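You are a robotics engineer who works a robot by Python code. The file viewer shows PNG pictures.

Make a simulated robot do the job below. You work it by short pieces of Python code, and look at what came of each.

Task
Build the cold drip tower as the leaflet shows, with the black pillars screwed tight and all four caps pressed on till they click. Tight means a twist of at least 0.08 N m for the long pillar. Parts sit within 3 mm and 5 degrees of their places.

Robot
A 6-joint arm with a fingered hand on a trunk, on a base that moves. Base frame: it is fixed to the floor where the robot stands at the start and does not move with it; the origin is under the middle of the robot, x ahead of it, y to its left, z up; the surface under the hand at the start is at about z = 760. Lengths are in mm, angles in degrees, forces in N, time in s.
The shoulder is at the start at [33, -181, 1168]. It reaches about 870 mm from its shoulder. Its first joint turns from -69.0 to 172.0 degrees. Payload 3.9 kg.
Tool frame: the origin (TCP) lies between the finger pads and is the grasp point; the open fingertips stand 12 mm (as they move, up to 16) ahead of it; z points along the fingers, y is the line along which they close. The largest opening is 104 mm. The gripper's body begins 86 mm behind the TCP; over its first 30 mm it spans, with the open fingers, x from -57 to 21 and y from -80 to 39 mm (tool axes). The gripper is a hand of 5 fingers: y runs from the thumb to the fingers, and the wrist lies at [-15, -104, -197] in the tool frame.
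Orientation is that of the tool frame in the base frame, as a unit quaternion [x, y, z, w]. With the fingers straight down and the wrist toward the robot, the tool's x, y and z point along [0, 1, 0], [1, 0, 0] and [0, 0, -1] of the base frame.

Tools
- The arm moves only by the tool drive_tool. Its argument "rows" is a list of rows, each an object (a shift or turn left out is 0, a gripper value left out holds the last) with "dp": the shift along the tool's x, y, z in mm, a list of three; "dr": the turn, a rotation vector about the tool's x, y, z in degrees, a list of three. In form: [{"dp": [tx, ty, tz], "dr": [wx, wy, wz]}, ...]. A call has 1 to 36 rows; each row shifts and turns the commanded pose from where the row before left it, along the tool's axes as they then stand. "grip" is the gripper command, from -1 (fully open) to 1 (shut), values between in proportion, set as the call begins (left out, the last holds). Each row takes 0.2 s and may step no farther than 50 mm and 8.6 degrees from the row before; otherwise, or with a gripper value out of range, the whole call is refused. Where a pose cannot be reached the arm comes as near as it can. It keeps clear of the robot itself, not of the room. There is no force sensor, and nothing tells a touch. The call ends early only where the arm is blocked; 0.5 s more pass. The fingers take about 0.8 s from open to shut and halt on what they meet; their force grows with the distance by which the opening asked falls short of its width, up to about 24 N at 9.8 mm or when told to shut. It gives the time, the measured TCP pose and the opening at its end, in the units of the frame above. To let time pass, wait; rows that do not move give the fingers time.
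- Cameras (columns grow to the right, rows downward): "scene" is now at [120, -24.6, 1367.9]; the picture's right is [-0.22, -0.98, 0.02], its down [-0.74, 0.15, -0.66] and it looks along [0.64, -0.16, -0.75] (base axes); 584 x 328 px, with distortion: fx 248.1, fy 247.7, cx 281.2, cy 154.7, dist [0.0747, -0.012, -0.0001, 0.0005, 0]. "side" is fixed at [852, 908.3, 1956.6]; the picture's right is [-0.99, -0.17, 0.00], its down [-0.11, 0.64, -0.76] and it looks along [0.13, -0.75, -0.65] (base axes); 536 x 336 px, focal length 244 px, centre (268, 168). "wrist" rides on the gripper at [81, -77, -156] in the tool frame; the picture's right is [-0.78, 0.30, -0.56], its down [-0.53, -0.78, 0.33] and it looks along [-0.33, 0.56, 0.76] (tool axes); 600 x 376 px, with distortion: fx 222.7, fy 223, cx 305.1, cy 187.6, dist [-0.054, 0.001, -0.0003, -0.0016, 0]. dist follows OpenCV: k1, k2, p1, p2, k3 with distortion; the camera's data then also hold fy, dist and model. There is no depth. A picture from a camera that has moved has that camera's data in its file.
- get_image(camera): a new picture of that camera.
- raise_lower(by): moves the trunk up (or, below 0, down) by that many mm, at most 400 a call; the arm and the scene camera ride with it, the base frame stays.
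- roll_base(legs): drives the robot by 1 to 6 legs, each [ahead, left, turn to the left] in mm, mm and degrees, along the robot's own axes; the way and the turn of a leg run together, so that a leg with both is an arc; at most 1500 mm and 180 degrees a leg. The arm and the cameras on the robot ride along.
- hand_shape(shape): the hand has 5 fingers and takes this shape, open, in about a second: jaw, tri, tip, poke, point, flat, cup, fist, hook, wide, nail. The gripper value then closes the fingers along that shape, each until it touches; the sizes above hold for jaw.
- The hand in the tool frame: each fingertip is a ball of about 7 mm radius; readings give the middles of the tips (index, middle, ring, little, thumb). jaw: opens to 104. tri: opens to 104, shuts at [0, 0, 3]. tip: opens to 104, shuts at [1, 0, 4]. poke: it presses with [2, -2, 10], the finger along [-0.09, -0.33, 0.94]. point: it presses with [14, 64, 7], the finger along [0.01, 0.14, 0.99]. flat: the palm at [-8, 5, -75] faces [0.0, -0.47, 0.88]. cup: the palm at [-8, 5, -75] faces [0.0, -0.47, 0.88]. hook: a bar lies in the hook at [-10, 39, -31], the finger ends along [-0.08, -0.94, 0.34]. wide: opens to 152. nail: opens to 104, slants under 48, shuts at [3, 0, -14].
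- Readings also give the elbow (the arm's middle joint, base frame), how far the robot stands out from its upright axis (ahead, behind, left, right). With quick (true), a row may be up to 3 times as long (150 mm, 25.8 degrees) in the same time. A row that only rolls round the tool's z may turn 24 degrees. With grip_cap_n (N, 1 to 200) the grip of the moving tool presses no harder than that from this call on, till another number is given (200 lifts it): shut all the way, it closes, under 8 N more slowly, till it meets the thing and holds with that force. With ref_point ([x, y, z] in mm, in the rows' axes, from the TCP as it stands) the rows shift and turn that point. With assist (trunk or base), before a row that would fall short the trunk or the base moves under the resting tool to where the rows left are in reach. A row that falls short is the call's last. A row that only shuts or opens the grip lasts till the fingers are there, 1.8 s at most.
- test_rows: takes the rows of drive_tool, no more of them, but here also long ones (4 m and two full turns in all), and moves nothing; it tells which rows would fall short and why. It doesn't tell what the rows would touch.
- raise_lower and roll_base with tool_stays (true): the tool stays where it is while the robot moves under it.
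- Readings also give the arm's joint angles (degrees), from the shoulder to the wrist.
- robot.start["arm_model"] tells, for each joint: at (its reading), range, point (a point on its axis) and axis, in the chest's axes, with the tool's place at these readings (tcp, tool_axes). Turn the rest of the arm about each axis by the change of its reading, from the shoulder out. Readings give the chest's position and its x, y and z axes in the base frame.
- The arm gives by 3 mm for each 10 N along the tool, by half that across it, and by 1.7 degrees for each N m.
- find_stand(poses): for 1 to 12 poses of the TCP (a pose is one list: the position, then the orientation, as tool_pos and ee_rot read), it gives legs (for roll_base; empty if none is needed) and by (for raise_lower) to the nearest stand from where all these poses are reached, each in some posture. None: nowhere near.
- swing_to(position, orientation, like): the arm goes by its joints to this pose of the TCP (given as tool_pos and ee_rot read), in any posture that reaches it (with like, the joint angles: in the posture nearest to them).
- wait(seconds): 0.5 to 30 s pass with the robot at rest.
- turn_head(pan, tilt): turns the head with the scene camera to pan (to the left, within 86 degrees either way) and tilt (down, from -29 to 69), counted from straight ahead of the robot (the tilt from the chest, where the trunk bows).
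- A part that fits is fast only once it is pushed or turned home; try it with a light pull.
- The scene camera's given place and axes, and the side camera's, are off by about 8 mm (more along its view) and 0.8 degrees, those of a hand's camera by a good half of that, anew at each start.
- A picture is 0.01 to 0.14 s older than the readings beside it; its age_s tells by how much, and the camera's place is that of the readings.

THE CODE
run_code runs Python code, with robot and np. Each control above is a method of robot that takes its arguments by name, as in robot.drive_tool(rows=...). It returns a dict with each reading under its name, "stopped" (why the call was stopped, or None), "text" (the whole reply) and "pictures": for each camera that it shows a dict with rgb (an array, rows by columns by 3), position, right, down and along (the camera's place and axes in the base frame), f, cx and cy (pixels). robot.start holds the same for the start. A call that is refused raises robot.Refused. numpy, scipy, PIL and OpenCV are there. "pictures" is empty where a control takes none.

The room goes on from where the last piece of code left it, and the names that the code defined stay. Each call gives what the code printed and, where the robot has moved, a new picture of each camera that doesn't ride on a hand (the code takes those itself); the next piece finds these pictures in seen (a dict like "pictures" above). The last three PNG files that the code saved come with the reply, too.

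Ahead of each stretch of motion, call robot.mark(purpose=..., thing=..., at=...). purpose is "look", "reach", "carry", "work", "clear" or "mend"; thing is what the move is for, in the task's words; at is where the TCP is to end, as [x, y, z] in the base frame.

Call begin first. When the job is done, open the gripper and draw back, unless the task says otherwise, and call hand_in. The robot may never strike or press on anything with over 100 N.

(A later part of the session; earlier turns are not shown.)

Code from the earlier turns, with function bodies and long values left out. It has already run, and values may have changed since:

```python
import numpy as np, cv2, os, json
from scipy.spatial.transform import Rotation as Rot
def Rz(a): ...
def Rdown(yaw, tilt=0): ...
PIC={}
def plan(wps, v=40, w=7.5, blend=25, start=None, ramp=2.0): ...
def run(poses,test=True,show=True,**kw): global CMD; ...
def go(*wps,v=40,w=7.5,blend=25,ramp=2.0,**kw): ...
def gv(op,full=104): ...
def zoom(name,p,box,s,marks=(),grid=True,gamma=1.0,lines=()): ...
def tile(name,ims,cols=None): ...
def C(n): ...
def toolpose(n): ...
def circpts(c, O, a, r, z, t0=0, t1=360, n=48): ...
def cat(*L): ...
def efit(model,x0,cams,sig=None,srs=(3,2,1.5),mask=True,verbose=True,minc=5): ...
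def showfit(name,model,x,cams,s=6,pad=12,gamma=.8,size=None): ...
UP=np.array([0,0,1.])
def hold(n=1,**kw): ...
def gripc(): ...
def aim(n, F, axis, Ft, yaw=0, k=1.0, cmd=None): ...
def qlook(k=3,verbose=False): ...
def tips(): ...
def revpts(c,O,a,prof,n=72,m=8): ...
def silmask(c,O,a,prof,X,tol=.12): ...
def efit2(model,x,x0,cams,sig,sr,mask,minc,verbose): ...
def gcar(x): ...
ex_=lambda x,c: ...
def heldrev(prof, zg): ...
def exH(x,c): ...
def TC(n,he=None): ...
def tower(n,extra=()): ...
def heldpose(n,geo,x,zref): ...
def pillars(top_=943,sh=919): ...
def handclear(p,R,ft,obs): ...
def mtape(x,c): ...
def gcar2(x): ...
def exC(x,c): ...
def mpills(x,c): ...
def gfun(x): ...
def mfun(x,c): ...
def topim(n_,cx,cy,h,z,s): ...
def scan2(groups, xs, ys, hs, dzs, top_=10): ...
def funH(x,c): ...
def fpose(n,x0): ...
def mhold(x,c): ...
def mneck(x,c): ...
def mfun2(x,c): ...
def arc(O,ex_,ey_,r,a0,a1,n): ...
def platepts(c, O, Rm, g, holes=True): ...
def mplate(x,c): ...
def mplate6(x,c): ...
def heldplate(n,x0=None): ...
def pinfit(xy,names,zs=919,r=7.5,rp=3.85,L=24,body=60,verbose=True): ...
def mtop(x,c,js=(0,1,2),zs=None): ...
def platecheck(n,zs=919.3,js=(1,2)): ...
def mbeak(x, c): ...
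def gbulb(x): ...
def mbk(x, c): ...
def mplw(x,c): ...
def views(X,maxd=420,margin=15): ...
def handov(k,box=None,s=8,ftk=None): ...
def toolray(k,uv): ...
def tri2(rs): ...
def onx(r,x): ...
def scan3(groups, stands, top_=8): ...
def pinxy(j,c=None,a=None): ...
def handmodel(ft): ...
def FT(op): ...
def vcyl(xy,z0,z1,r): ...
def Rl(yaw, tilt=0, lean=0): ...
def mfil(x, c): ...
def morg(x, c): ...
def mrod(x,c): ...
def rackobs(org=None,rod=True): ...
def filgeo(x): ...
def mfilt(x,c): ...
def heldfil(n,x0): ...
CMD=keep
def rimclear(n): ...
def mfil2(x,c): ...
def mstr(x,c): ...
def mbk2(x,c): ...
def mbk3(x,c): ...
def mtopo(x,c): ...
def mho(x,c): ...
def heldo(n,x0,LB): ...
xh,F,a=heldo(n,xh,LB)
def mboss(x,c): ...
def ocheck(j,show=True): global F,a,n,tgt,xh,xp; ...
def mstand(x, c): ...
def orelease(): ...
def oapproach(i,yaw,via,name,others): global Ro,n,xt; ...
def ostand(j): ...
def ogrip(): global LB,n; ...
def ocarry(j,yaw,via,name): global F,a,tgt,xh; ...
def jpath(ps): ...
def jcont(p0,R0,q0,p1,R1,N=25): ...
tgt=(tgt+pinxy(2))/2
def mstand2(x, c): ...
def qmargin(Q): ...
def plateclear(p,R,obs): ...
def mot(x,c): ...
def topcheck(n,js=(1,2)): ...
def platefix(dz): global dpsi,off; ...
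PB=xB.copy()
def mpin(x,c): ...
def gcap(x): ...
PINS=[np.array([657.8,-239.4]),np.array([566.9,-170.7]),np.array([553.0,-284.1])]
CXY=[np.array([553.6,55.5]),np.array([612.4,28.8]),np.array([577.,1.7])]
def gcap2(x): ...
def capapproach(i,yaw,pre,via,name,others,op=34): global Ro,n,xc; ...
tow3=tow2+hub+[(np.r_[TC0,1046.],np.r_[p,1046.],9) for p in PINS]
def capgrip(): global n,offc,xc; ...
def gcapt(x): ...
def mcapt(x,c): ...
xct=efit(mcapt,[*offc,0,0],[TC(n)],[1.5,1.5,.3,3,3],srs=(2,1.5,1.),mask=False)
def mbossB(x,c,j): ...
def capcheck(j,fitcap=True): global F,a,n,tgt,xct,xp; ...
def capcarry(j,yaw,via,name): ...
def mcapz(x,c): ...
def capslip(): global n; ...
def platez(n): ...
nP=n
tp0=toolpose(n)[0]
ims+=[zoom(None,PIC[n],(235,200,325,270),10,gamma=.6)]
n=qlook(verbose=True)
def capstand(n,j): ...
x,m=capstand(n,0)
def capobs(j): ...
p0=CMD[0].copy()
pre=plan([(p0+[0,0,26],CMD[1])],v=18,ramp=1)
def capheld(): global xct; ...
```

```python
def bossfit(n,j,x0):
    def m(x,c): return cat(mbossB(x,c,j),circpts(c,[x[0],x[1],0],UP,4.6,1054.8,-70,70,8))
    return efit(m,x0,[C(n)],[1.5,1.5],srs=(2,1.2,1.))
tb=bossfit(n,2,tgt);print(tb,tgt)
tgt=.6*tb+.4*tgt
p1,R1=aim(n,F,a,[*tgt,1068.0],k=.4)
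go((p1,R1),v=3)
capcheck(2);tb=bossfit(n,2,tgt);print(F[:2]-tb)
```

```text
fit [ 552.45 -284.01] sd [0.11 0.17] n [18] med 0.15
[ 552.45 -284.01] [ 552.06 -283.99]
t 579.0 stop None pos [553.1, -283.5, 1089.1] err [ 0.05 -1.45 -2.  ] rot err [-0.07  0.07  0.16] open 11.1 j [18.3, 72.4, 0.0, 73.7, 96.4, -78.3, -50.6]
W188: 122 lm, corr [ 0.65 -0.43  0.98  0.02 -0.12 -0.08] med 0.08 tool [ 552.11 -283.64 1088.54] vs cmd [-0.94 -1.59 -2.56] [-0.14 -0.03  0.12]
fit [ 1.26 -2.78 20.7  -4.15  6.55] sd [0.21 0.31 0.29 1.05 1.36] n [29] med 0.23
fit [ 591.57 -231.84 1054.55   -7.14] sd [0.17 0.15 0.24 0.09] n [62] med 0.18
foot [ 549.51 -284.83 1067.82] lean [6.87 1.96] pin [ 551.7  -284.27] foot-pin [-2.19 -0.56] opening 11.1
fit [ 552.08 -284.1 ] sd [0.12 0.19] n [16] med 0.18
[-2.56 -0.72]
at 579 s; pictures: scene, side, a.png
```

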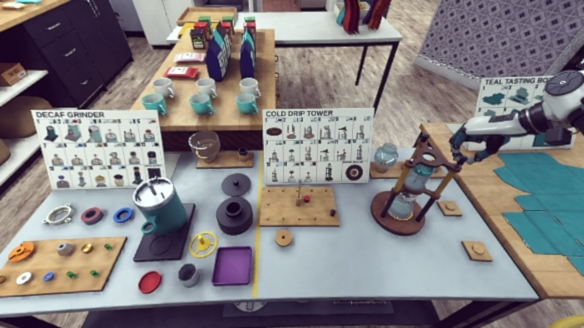

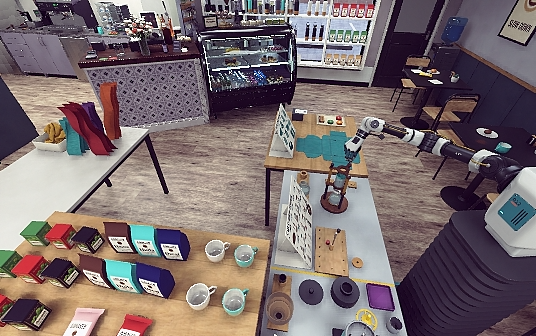

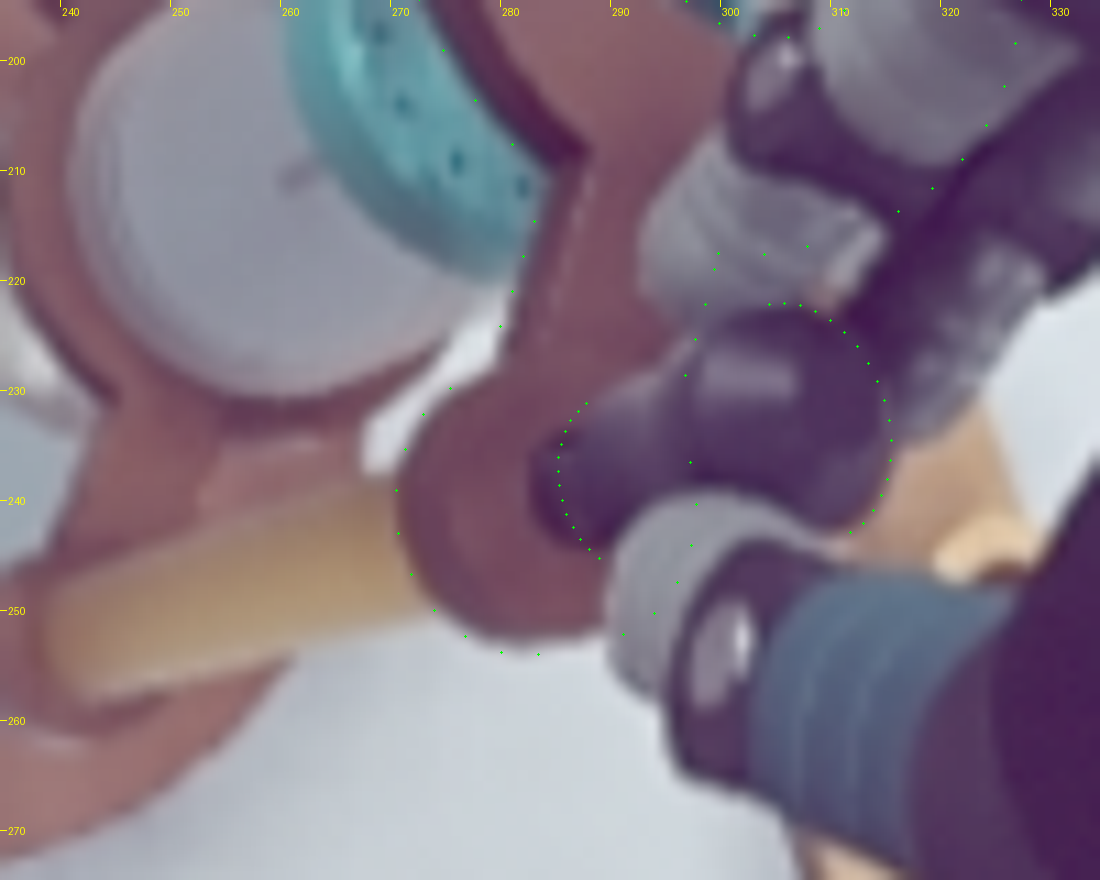

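```python
xct=np.array([0.12,-1.0,20.75,-.5,1.3])
p0=CMD[0].copy();d=np.array([.8,.3,0])
run([(p0+d+[0,0,-.3],CMD[1]),(p0+d+[0,0,-2],CMD[1]),(p0+d+[0,0,-5],CMD[1]),(p0+d+[0,0,-8],CMD[1])])
capcheck(2);print(tips())
```

```text
t 580.0 stop None pos [553.5, -282.5, 1080.9] err [-0.35 -0.75 -2.2 ] rot err [-0.07  0.07  0.16] open 10.4 j [18.6, 71.2, 0.0, 73.1, 95.3, -78.3, -51.1]
W189: 122 lm, corr [ 0.85  0.05 -0.19  0.03 -0.08  0.02] med 0.08 tool [ 553.61 -282.84 1081.04] vs cmd [-0.24 -1.09 -2.06] [-0.17  0.09  0.12]
fit [ 0.73 -1.77 20.76 -2.01  3.16] sd [0.2  0.22 0.3  0.87 0.98] n [29] med 0.23
fit [ 591.87 -231.75 1054.74   -7.15] sd [0.18 0.15 0.24 0.09] n [55] med 0.15
foot [ 552.04 -283.64 1060.27] lean [3.18 0.91] pin [ 552.   -284.17] foot-pin [0.03 0.53] opening 10.4
[[8.4, 10.0, 3.4], [-7.9, 10.0, 4.5], [0.2, -15.3, 3.4]]
at 580 s; pictures: scene, side, a.png
```

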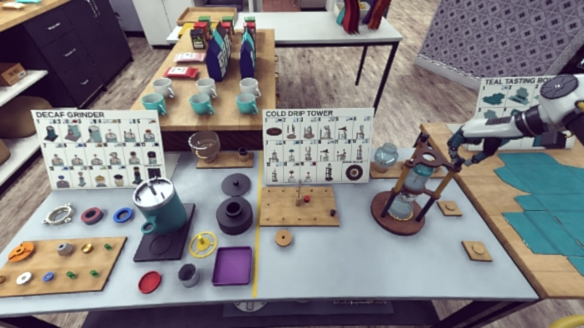

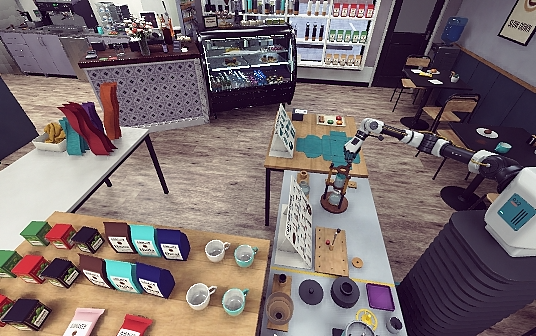

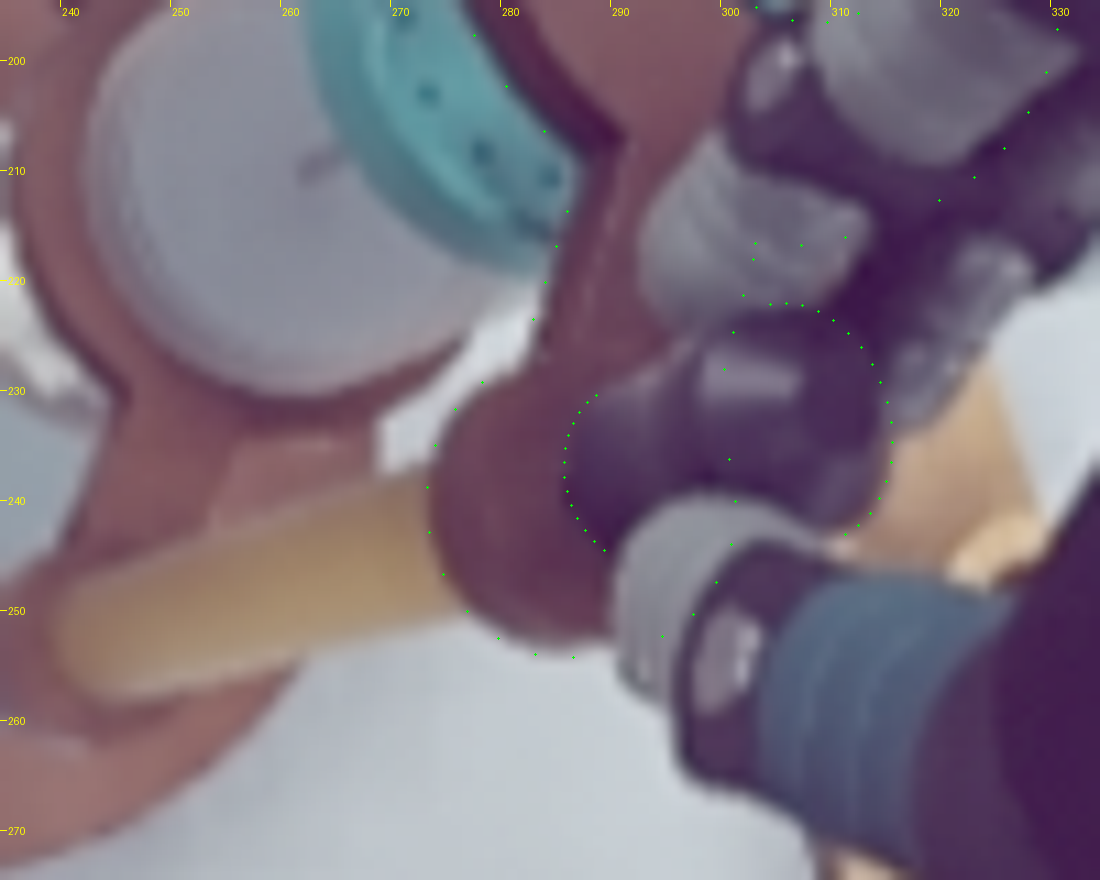

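```python
def cappress(j,name):
    global n
    robot.mark(purpose='work',thing=name,at=[*PINS[j].round(1),1075])
    yd=CMD[1][:,1]*[1,1,0];p0=CMD[0].copy();dz=F[2]-1055.0
    go((p0+[0,0,-dz]-.4*yd,CMD[1]),(p0+[0,0,-dz-9.3]-1.0*yd,CMD[1]),v=3,blend=2,grip_cap_n=12)
    capslip();ims=[zoom(None,PIC[n],(235,200,325,270),10,gamma=.6)];nP=n;tp0=toolpose(n)[0]
    go((p0+[0,0,-dz+4.0]-.4*yd,CMD[1]),v=4)
    capslip();ims+=[zoom(None,PIC[n],(235,200,325,270),10,gamma=.6)]
    print('tool rose',toolpose(n)[0]-tp0);platez(nP);platez(n)
    tile('a.png',ims)
cappress(2,'second black cap')
```

```text
t 581.6 stop None pos [553.4, -284.1, 1074.9] err [ 0.22 -1.6   6.37] rot err [-0.04 -0.19  0.16] open 10.5 j [18.2, 70.7, 0.0, 72.2, 95.2, -77.5, -52.3]
W190: 118 lm, corr [ 0.21 -0.28 -0.36  0.03 -0.    0.04] med 0.07 tool [ 552.82 -283.78 1074.65] vs cmd [-0.37 -1.28  6.12] [-0.24 -0.26  0.05]
fit [ 0.49 -1.27 19.05 -2.04  2.17] sd [0.31 0.3  0.67 0.75 0.76] n [30] med 0.18
foot z 1055.5864774628446 tool z 1074.6537233597815 [[7.5, 10.3, 4.0], [-8.8, 9.2, 4.0], [-0.4, -15.4, 3.0]] 10.5
t 583.0 stop None pos [554.6, -280.8, 1079.6] err [ 1.01  1.25 -2.23] rot err [0.04 0.02 0.06] open 9.6 j [18.0, 71.5, 0.0, 73.2, 95.9, -77.7, -51.2]
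W191: 120 lm, corr [ 0.32 -0.22 -0.55 -0.03  0.09 -0.05] med 0.07 tool [ 553.75 -282.71 1079.56] vs cmd [ 0.16 -0.66 -2.27] [-0.05 -0.05  0.11]
fit [ 0.64 -1.24 20.21 -1.84  2.61] sd [0.31 0.3  0.68 0.74 0.77] n [30] med 0.14
foot z 1059.333693748344 tool z 1079.5618407408253 [[9.0, 10.5, 4.3], [-8.8, 9.2, 4.0], [-0.4, -15.4, 3.0]] 9.6
tool rose [0.93 1.06 4.91]
fit [ 592.52 -231.49 1054.07   -6.88    0.58   -0.69] sd [0.5  0.26 0.77 0.34 0.6  0.36] n [66] med 0.18
boss z [1054.8 1054.4 1053.1]
fit [ 592.67 -230.56 1056.47   -6.95   -1.16    1.07] sd [0.52 0.28 0.81 0.33 0.57 0.31] n [69] med 0.16
boss z [1055.4 1055.7 1058.3]
at 583 s; pictures: scene, side, a.png
```

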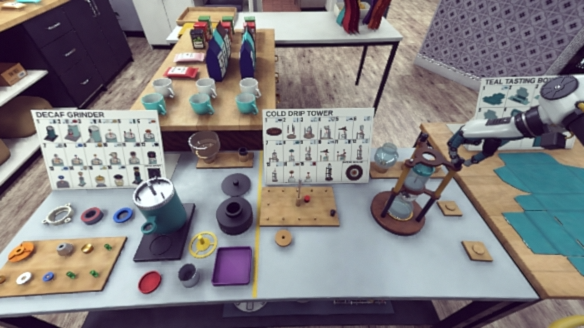

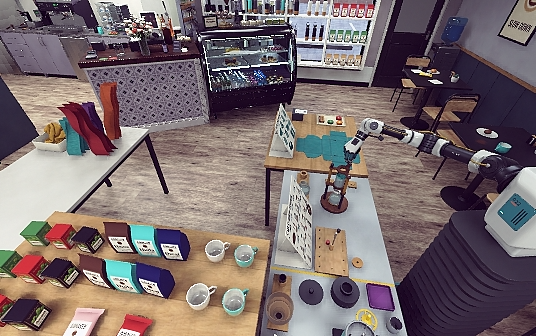

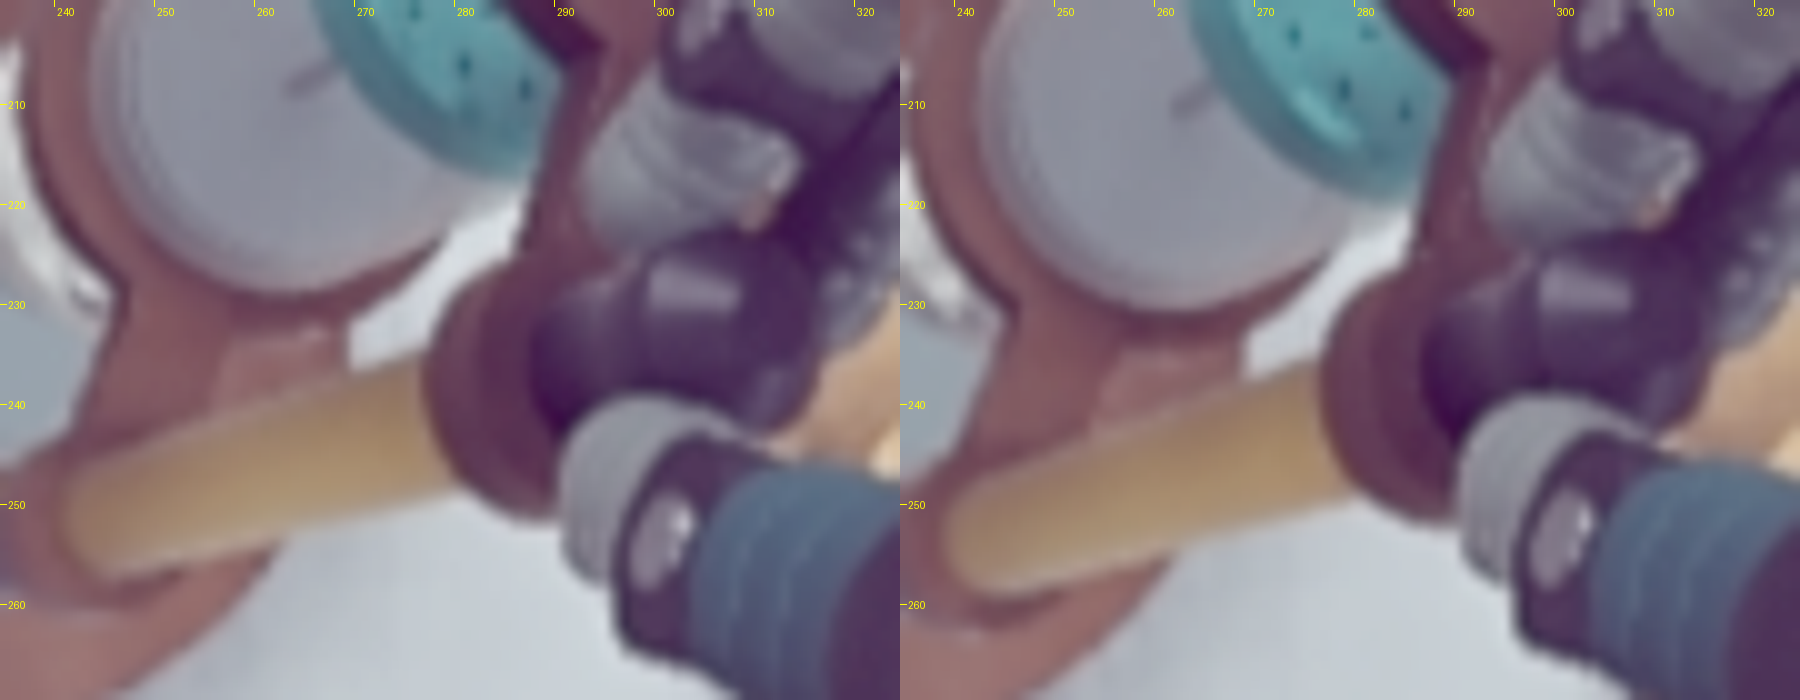

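```python
def caprelease(j,name):
    global n
    go((CMD[0]+[-.3,-.5,-7.0],CMD[1]),v=3)
    robot.mark(purpose='clear',thing=name,at=[*PINS[j].round(1),1110])
    hold(1,grip=gv(34),grip_cap_n=8)
    n=qlook(verbose=True);platez(n)
    x,m=capstand(n,j);showfit('b.png',m,x,[C(n)],size=600,pad=20)
caprelease(2,'second black cap')
p0=CMD[0].copy()
pre=plan([(p0+[0,0,26],CMD[1])],v=18,ramp=1)
capapproach(2,56,pre,[(p0+[4,50,42],Rdown(52)),([565,-130,1105],Rdown(54)),([574,-20,990],Rdown(56))],'third black cap',tow3+capobs(0)+capobs(2)+rackobs([])+[vcyl((647,87),772,787,11)])
```

```text
t 583.9 stop None pos [553.4, -282.0, 1074.9] err [0.11 0.55 0.07] rot err [0.19 0.09 0.06] open 9.7 j [17.6, 71.3, 0.0, 72.8, 96.0, -77.2, -51.8]
t 585.9 stop None pos [553.2, -283.1, 1073.5] err [-0.09 -0.55 -1.33] rot err [0.08 0.13 0.06] open 33.0 j [17.6, 71.1, 0.0, 72.8, 95.7, -77.3, -51.8]
W192: 118 lm, corr [-0.08 -0.36 -0.37 -0.05  0.03  0.1 ] med 0.07 tool [ 553.01 -283.3  1073.73] vs cmd [-0.28 -0.75 -1.11] [-0.08  0.01  0.06]
fit [ 592.41 -231.45 1054.54   -6.98    0.28   -0.72] sd [0.52 0.28 0.79 0.34 0.6  0.37] n [66] med 0.17
boss z [1055.3 1054.5 1053.8]
fit [ 552.47 -284.4  1055.19    0.11   -0.14] sd [0.34 0.1  0.48 0.29 0.26] n [37] med 0.09
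ik worst 0.04 margin 29.4 end [ 23.  20.  62.  50. -65. -60.]
[11, 26, 33, 35, 32, 43, 59, 74, 67, 52, 40, 33, 33, 33, 33]
t 591.0 stop None pos [577.8, 1.4, 815.4] err [ 0.8 -0.3 -2.6] rot err [ 0.04 -0.25 -0.33] open 33.1 j [20.6, 20.9, 0.0, 69.0, 49.2, -67.7, -55.6]
W193: 71 lm, corr [ 1.06 -0.06  0.17  0.01 -0.07 -0.06] med 0.10 tool [576.86   0.78 815.75] vs cmd [-0.14 -0.92 -2.25] [ 0.03 -0.19 -0.26]
fit [576.9    1.92 772.39   0.01  -0.05] sd [0.13 0.06 0.2  0.1  0.1 ] n [59] med 0.1
at 591 s; pictures: scene, side, b.png, a.png
```

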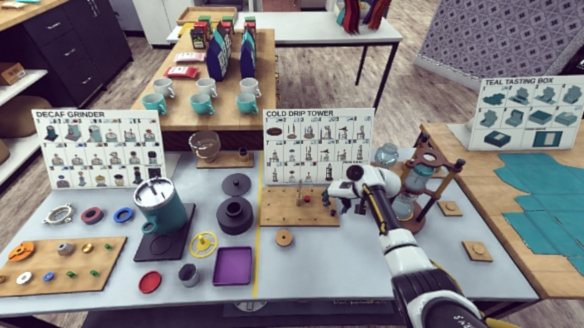

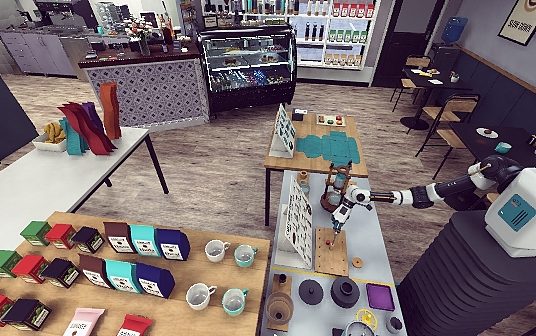

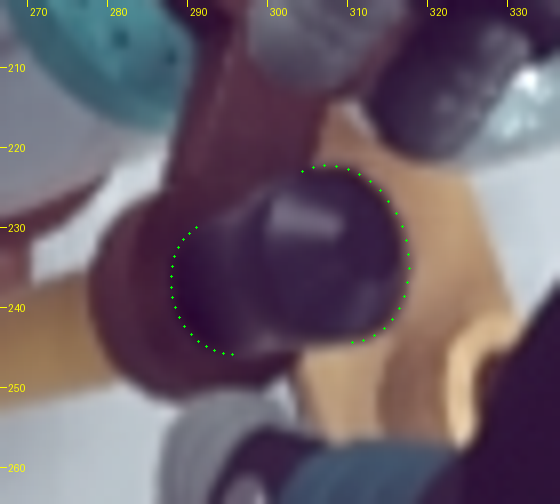

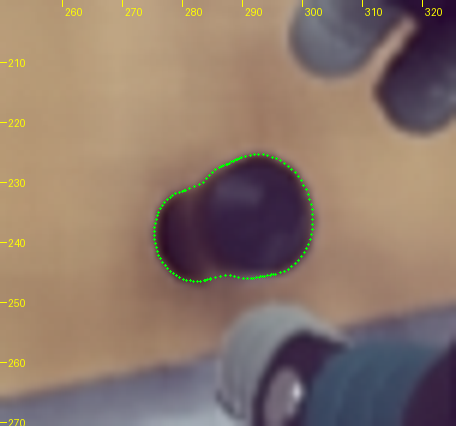

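```python
capgrip();capheld()
OBS=tow3+capobs(0)+capobs(2)+rackobs([])
capcarry(1,42,[([572,-45,1050],Rdown(50)),([568,-125,1116],Rdown(44))],'third black cap')
tb=bossfit(n,1,tgt);print(F[:2]-tb)
```

```text
t 592.2 stop None pos [577.3, 2.2, 794.0] err [ 0.42 -0.04 -2.25] rot err [ 0.11 -0.33  0.03] open 33.1 j [22.4, 19.8, 0.0, 62.8, 49.6, -65.2, -59.8]
W194: 71 lm, corr [ 0.47  0.22  0.39  0.03 -0.08  0.03] med 0.10 tool [577.33   2.08 793.93] vs cmd [ 0.45 -0.16 -2.33] [ 0.11 -0.24  0.06]
off [ 0.07 -0.96 -0.07]
t 593.6 stop None pos [577.1, 2.4, 793.9] err [ 0.22  0.16 -2.35] rot err [ 0.11 -0.33  0.03] open 11.5 j [22.3, 19.8, 0.0, 62.9, 49.6, -65.2, -59.8]
[[7.8, 11.1, 3.6], [-8.7, 12.2, 3.0], [0.2, -14.5, 3.3]]
W195: 71 lm, corr [ 0.44  0.2   0.32  0.03 -0.07  0.02] med 0.09 tool [577.1    2.22 793.75] vs cmd [ 0.23 -0.02 -2.5 ] [ 0.11 -0.24  0.04]
foot in tool [ 0.01 -0.39 21.35] grip centre [-1.24 -0.15  3.3 ]
fit [-1.02  0.03 21.34  0.49  0.89] sd [0.17 0.2  0.3  0.7  0.8 ] n [29] med 0.05
0.011453826421956385 69.0252964241505
[32, 38, 47, 56, 69, 88, 83, 67, 51, 35, 17, 3]
t 597.1 stop None pos [568.0, -169.4, 1091.5] err [ 1.8   0.57 -1.84] rot err [ 0.2   0.16 -0.16] open 9.9 j [13.7, 67.8, 0.0, 96.1, 83.5, -71.7, -23.0]
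[[7.8, 11.1, 3.6], [-8.1, 10.7, 4.9], [0.2, -14.5, 3.3]]
W196: 111 lm, corr [-0.28 -0.57  0.47 -0.05  0.02 -0.06] med 0.07 tool [ 566.33 -169.79 1092.11] vs cmd [ 0.14  0.17 -1.23] [ 0.1   0.18 -0.05]
fit [-0.78 -0.22 21.35 -0.74  1.83] sd [0.18 0.22 0.3  0.74 0.88] n [30] med 0.11
fit [ 592.05 -231.05 1054.61   -7.15] sd [0.15 0.13 0.22 0.09] n [35] med 0.18
foot [ 566.62 -170.48 1070.76] lean [2.03 0.58] pin [ 566.45 -170.11] foot-pin [ 0.17 -0.37] opening 9.9
fit [ 566.57 -170.46] sd [0.1 0.1] n [25] med 0.1
[ 0.05 -0.02]
at 597 s; pictures: scene, side, a.png
```

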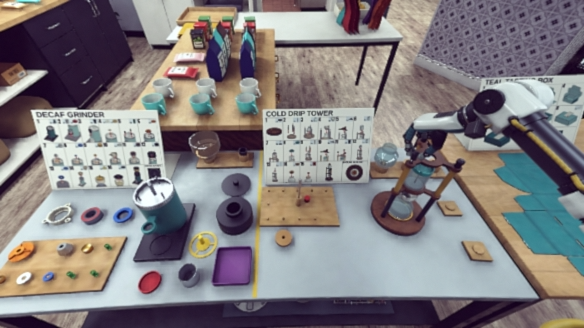

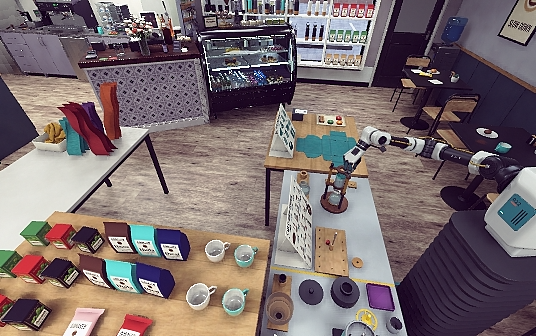

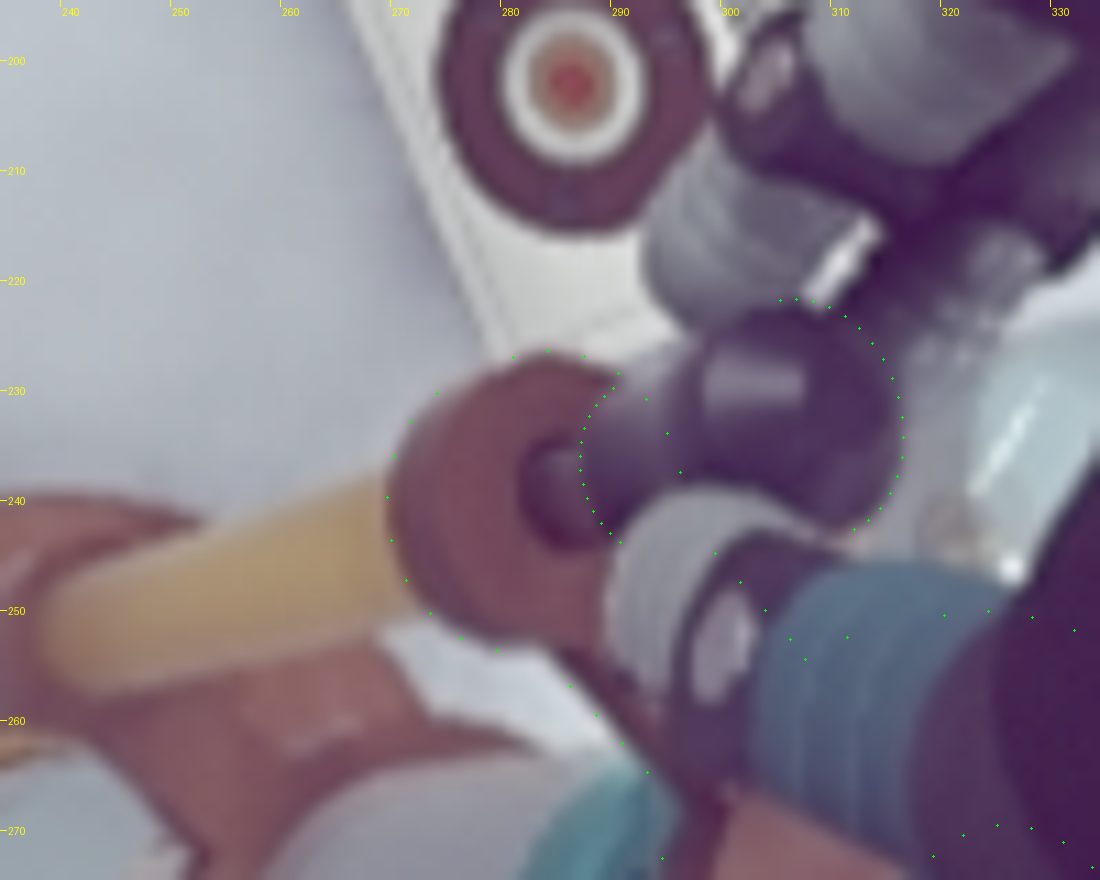

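```python
go((CMD[0]+[0,0,-10.7],CMD[1]),v=3.5)
capcheck(1);print(tips())
```

```text
t 598.3 stop None pos [565.7, -168.7, 1080.3] err [-0.5   1.27 -2.34] rot err [ 0.2   0.16 -0.16] open 9.9 j [12.4, 67.3, 0.0, 96.0, 83.0, -70.6, -23.5]
W197: 109 lm, corr [ 0.37 -0.58 -0.1  -0.14 -0.07 -0.1 ] med 0.06 tool [ 564.98 -169.76 1081.45] vs cmd [-1.22  0.2  -1.19] [ 0.03  0.18 -0.04]
fit [-0.89 -0.4  21.35 -0.51  2.49] sd [0.18 0.25 0.3  0.73 0.98] n [30] med 0.09
fit [ 591.67 -231.16 1054.75   -6.8 ] sd [0.16 0.12 0.21 0.1 ] n [34] med 0.14
foot [ 565.2  -170.68 1060.1 ] lean [2.38 1.26] pin [ 565.69 -170.38] foot-pin [-0.49 -0.3 ] opening 9.9
[[7.8, 11.1, 3.6], [-8.1, 10.7, 4.9], [0.2, -14.5, 3.3]]
at 598 s; pictures: scene, side, a.png
```

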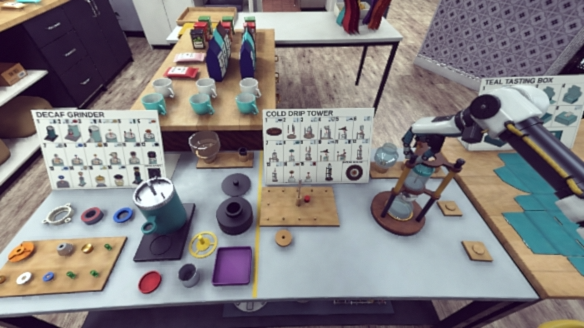

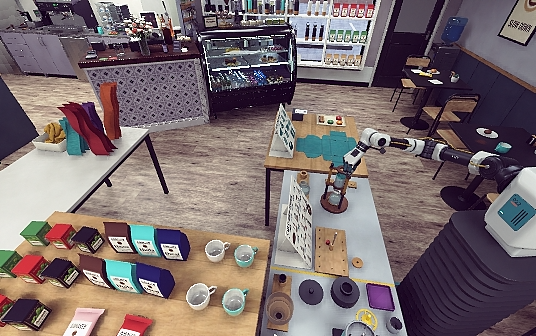

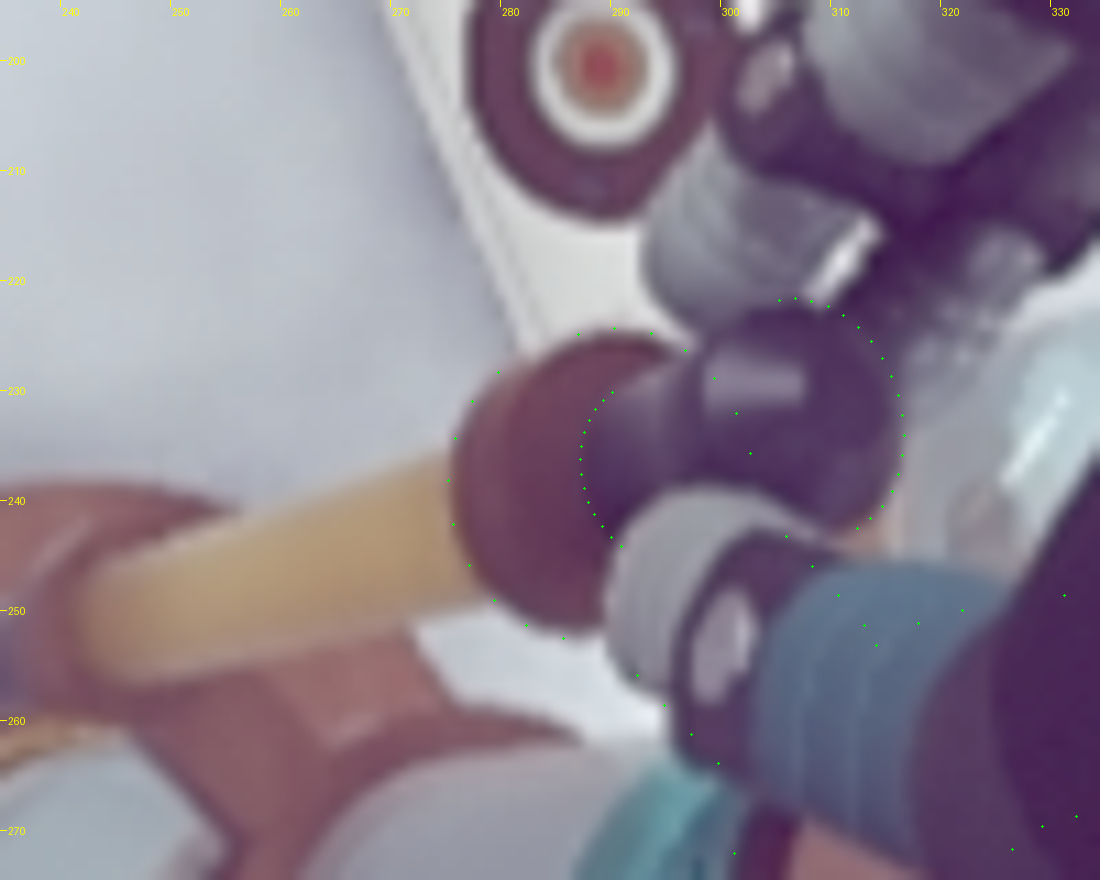

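```python
def cappress(j,name,d=(0,0,0)):
    global n
    robot.mark(purpose='work',thing=name,at=[*PINS[j].round(1),1075])
    yd=CMD[1][:,1]*[1,1,0];p0=CMD[0]+d;dz=F[2]-1055.0
    go((p0+[0,0,-dz]-.4*yd,CMD[1]),(p0+[0,0,-dz-9.3]-1.0*yd,CMD[1]),v=3,blend=2,grip_cap_n=12)
    capslip();ims=[zoom(None,PIC[n],(235,200,325,270),10,gamma=.6)];nP=n;tp0=toolpose(n)[0]
    go((p0+[0,0,-dz+3.8]-.4*yd,CMD[1]),v=4)
    capslip();ims+=[zoom(None,PIC[n],(235,200,325,270),10,gamma=.6)]
    print('tool rose',toolpose(n)[0]-tp0);platez(nP);platez(n)
    tile('a.png',ims)
cappress(1,'third black cap',np.array([1.5,0,0]))
```

```text
t 599.9 stop None pos [568.1, -168.7, 1073.8] err [1.15 1.94 5.56] rot err [ 0.21 -0.09 -0.01] open 10.9 j [12.7, 65.9, 0.0, 94.9, 82.0, -70.4, -24.8]
W198: 110 lm, corr [-0.47 -0.47 -0.01 -0.08  0.05  0.03] med 0.06 tool [ 566.52 -170.07 1074.14] vs cmd [-0.44  0.56  5.9 ] [ 0.09 -0.28 -0.04]
fit [-0.6  -0.29 19.08 -1.13  2.47] sd [0.31 0.29 0.66 0.74 0.75] n [31] med 0.12
foot z 1055.056349356323 tool z 1074.1381957966862 [[8.9, 10.4, 4.0], [-8.5, 10.7, 2.9], [0.2, -14.5, 3.3]] 10.9
t 601.4 stop None pos [567.6, -170.6, 1079.0] err [ 0.2  -0.37 -2.34] rot err [ 0.2   0.16 -0.05] open 9.4 j [13.3, 66.4, 0.0, 95.3, 82.3, -71.4, -24.0]
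W199: 111 lm, corr [ 0.21  0.12 -0.95 -0.1   0.03 -0.01] med 0.06 tool [ 567.95 -171.41 1079.63] vs cmd [ 0.55 -1.17 -1.7 ] [ 0.08  0.21 -0.03]
fit [-0.8  -0.52 21.15 -1.47  1.96] sd [0.3  0.3  0.67 0.72 0.76] n [28] med 0.12
foot z 1058.4811508237854 tool z 1079.6338903907467 [[8.9, 10.4, 4.0], [-9.4, 11.7, 3.9], [0.2, -14.5, 3.3]] 9.4
tool rose [ 1.44 -1.34  5.5 ]
fit [ 592.72 -231.43 1053.74   -7.59   -1.07   -0.43] sd [0.39 0.21 0.78 0.56 0.94 0.55] n [34] med 0.15
boss z [1054.4 1052.4 1054.4]
fit [ 593.77 -232.76 1055.86   -7.07    1.39   -0.55] sd [0.4  0.2  0.78 0.52 0.87 0.55] n [33] med 0.16
boss z [1056.3 1057.1 1054.2]
at 601 s; pictures: scene, side, a.png
```

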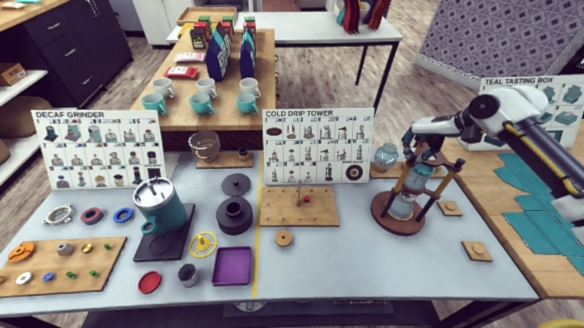

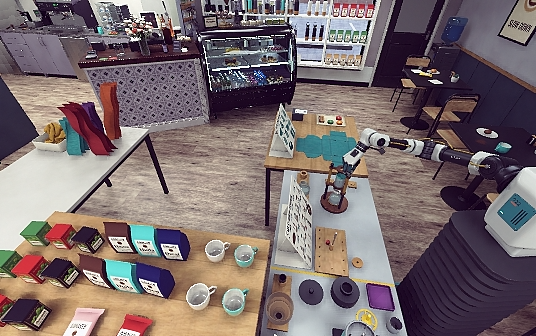

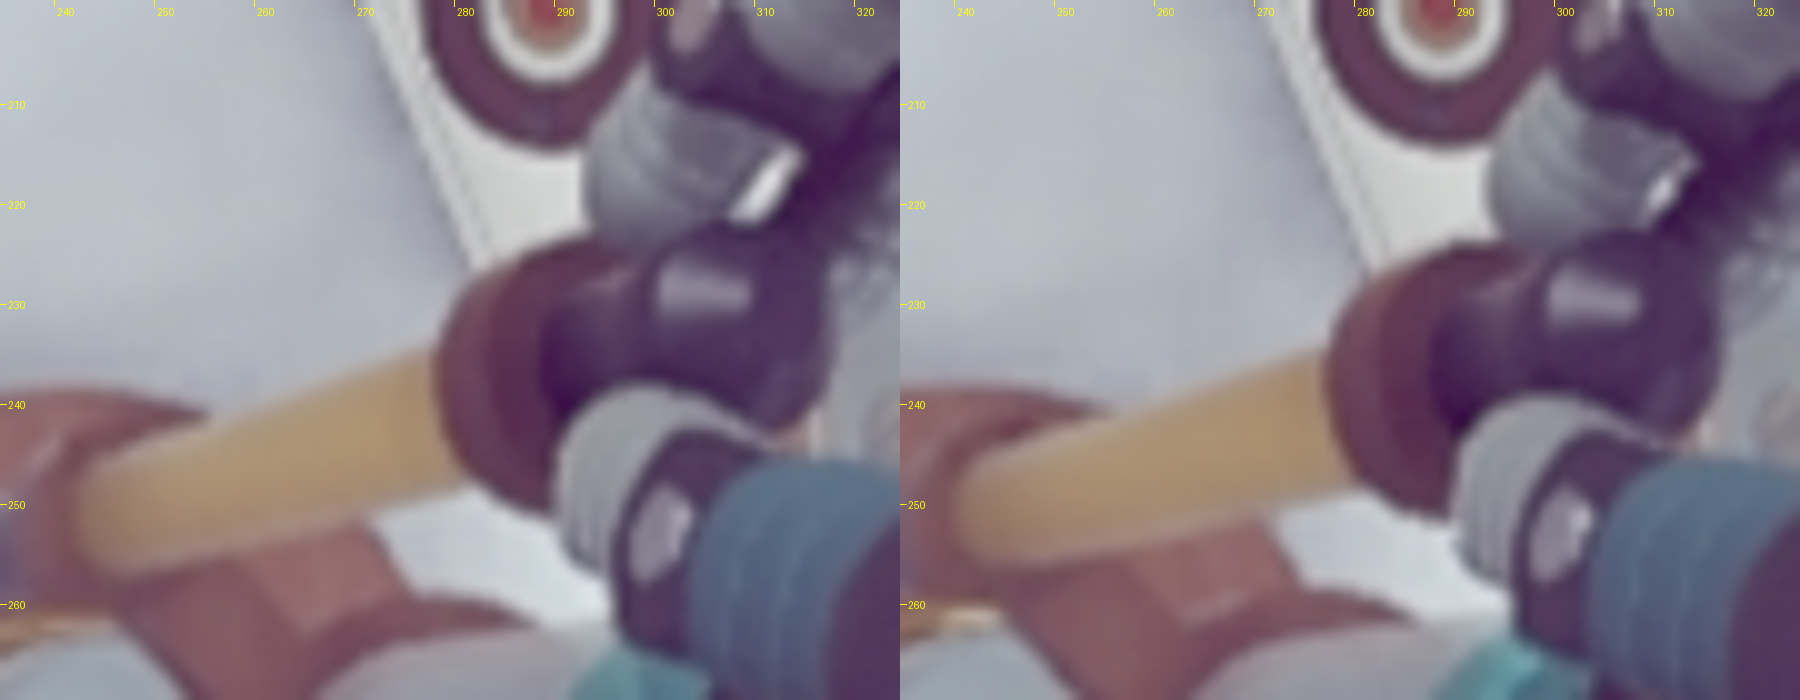

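```python
import os
caprelease(1,'third black cap')
```

```text
t 602.8 stop None pos [566.7, -171.9, 1076.2] err [-0.4  -1.17  1.86] rot err [ 0.21 -0.09 -0.01] open 9.7 j [12.5, 66.4, 0.0, 95.0, 82.4, -70.5, -24.6]
t 604.4 stop None pos [567.5, -171.2, 1072.3] err [ 0.4  -0.47 -2.04] rot err [ 0.15  0.06 -0.01] open 34.8 j [12.3, 66.4, 0.0, 95.1, 82.4, -70.4, -24.5]
W200: 109 lm, corr [ 0.1   0.08 -0.24 -0.03  0.05  0.01] med 0.06 tool [ 566.31 -172.02 1073.06] vs cmd [-0.78 -1.29 -1.28] [0.06 0.15 0.  ]
fit [ 592.79 -231.88 1054.54   -6.7     0.3    -1.  ] sd [0.42 0.22 0.81 0.53 0.92 0.49] n [31] med 0.15
boss z [1055.6 1054.4 1053.6]
fit [ 566.34 -171.18 1055.5     0.12   -0.1 ] sd [0.34 0.11 0.5  0.29 0.26] n [36] med 0.1
at 604 s; pictures: scene, side, b.png
```

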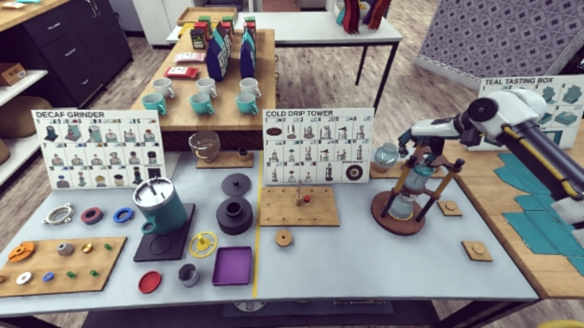

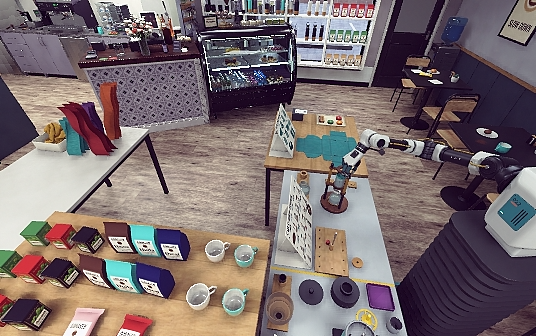

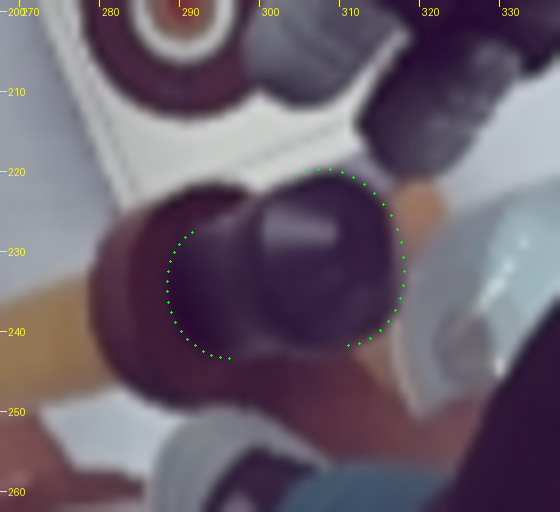

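View /tmp/l.png

```text
The path /tmp/l.png does not exist. Please provide a valid path.
```

```python
print(os.getcwd())
vs=views([802,-234.6,860],420);print(vs)
vl=views([800,50,900],520);print([v for v in vl if v[3]<330])
ims=[]
for k,u,v,d,e in sorted(vs,key=lambda t:t[3])[:6]:
    r=int(222*75/d)
    ims.append(zoom(None,PIC[k],(max(0,u-r),max(0,v-r),min(600,u+r),min(376,v+r)),max(1,int(250/r)),gamma=.8))
tile('a.png',ims,3)
```

```text
/workdir/runs/start0
[('W2', 335, 189, 404, 43), ('W2t', 335, 189, 404, 43), ('W4', 439, 299, 415, 27), ('W5', 439, 301, 416, 27), ('W6', 330, 189, 352, 44), ('W7', 339, 186, 334, 40), ('W8', 342, 184, 334, 39), ('W9', 345, 183, 328, 38), ('W10', 345, 182, 329, 38), ('W11', 136, 170, 225, 65), ('W12', 352, 187, 327, 39), ('W13', 119, 192, 216, 71), ('W14', 352, 187, 326, 39), ('W15', 120, 190, 216, 71), ('W16', 353, 187, 326, 39), ('W17', 120, 192, 214, 71), ('W18', 116, 191, 213, 71), ('W19', 353, 187, 325, 39), ('W20', 118, 191, 213, 71), ('W21', 353, 187, 325, 39), ('W22', 118, 192, 214, 71), ('W23', 354, 187, 324, 39), ('W24', 265, 119, 282, 46), ('W25', 118, 191, 213, 71), ('W26', 353, 187, 325, 38), ('W27', 266, 120, 282, 46), ('W28', 118, 190, 212, 71), ('W29', 354, 187, 324, 38), ('W30', 267, 120, 282, 45), ('W31', 119, 190, 212, 71), ('W32', 354, 187, 323, 39), ('W33', 265, 119, 281, 46), ('W34', 119, 189, 212, 70), ('W35', 354, 187, 323, 38), ('W36', 265, 119, 281, 45), ('W37', 118, 190, 212, 71), ('W38', 355, 186, 323, 38), ('W39', 268, 119, 280, 45), ('W40', 121, 193, 208, 71), ('W41', 346, 172, 320, 39), ('W42', 309, 137, 302, 41), ('W43', 268, 119, 280, 45), ('W44', 267, 119, 279, 46), ('W59', 220, 38, 341, 36), ('W60', 69, 43, 287, 44), ('W66', 405, 285, 408, 33), ('W67', 402, 284, 409, 31), ('W68', 404, 285, 409, 30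), ('W69', 404, 285, 409, 30), ('W77', 340, 65, 348, 14), ('W78', 415, 300, 394, 31), ('W79', 122, 43, 300, 43), ('W80', 123, 43, 298, 43), ('W81', 122, 42, 297, 43), ('W82', 124, 41, 298, 43), ('W83', 124, 41, 298, 43), ('W84', 124, 40, 297, 43), ('W85', 123, 40, 298, 43), ('W86', 125, 40, 296, 43), ('W87', 316, 85, 380, 32), ('W88', 219, 41, 332, 37), ('W89', 151, 36, 304, 41), ('W90', 148, 36, 303, 41), ('W91', 267, 56, 354, 34), ('W92', 228, 43, 335, 36), ('W93', 229, 45, 334, 36), ('W94', 229, 45, 334, 36), ('W95', 206, 103, 415, 50), ('W100', 382, 155, 363, 29), ('W101', 388, 151, 358, 27), ('W107', 357, 170, 392, 36), ('W108', 377, 160, 369, 30), ('W109', 342, 178, 418, 40), ('W110', 455, 156, 394, 16), ('W111', 472, 150, 390, 12), ('W112', 474, 149, 388, 11), ('W113', 372, 277, 408, 40), ('W114', 378, 275, 404, 39), ('W115', 385, 276, 394, 37), ('W116', 392, 275, 387, 35), ('W117', 207, 154, 226, 61), ('W118', 217, 133, 199, 55), ('W143', 267, 179, 418, 55), ('W144', 266, 179, 416, 55), ('W145', 267, 179, 409, 54), ('W146', 270, 177, 403, 53), ('W147', 270, 176, 401, 53)]
[('W4', 343, 132, 266, 34), ('W5', 343, 134, 265, 34), ('W45', 385, 213, 309, 34), ('W46', 397, 210, 295, 31), ('W139', 366, 202, 293, 37), ('W140', 398, 195, 268, 29), ('W141', 346, 190, 312, 40), ('W148', 406, 306, 322, 33), ('W149', 443, 310, 300, 26), ('W150', 443, 310, 300, 26), ('W184', 488, 209, 312, 13), ('W185', 514, 203, 306, 9), ('W186', 514, 203, 306, 9)]
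at 604 s; pictures: a.png
```

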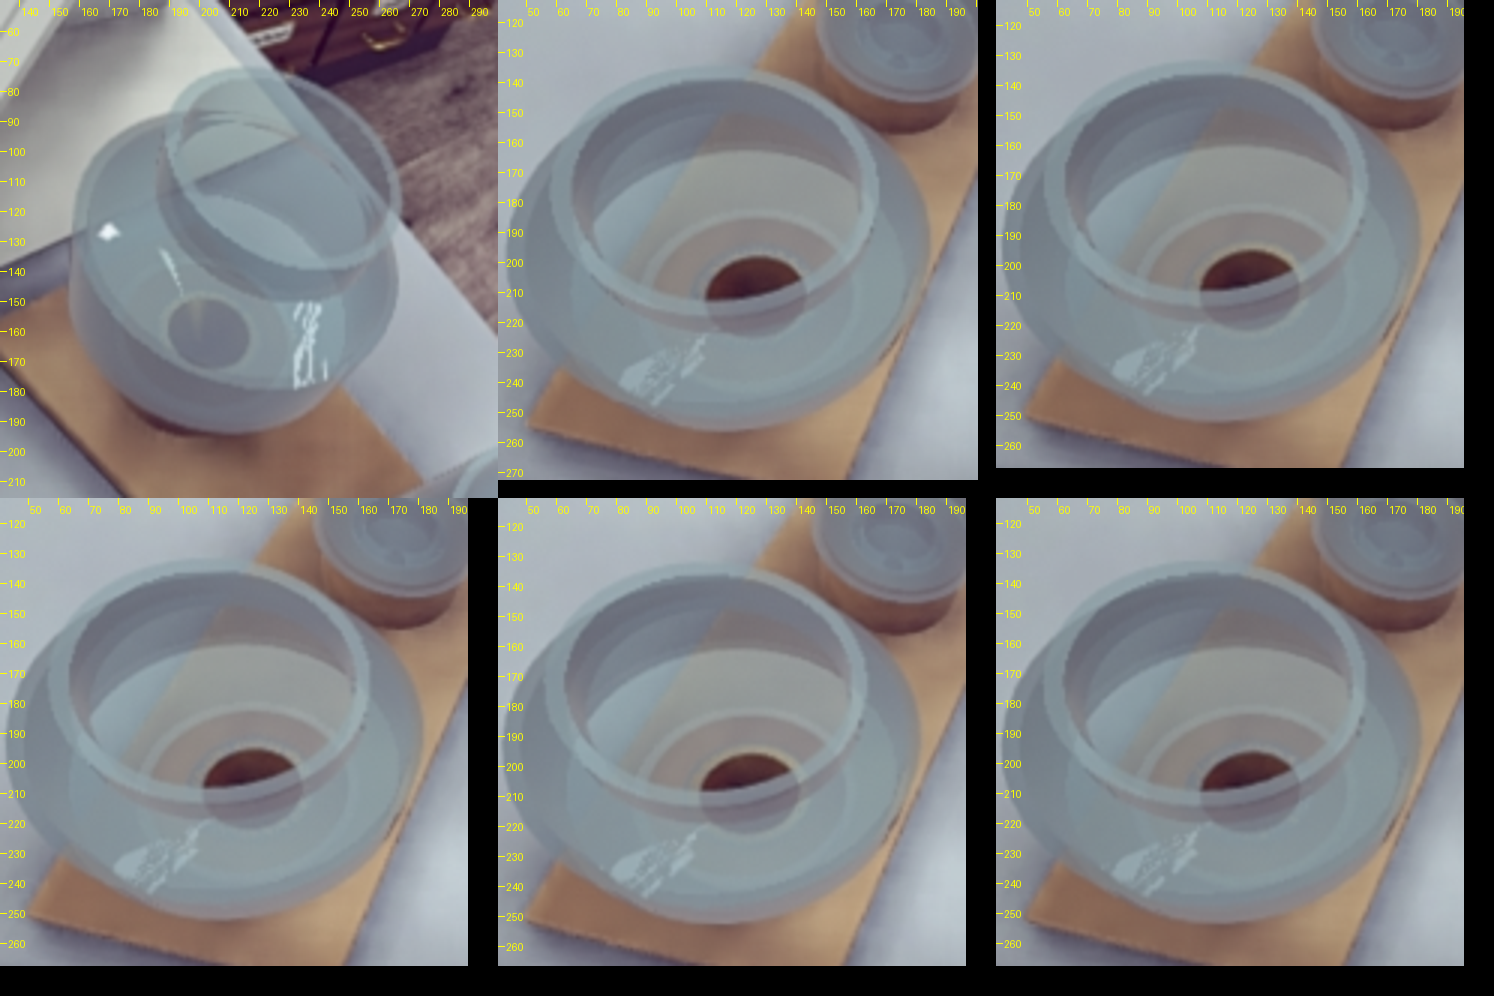

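```python
ims=[zoom(None,PIC[k],(0,0,600,376),2,gamma=.9,grid=False) for k in ['W4','W140','W185','W200']]
tile('a.png',ims,2)
```

```text
at 604 s; pictures: none, as the robot has not moved
```

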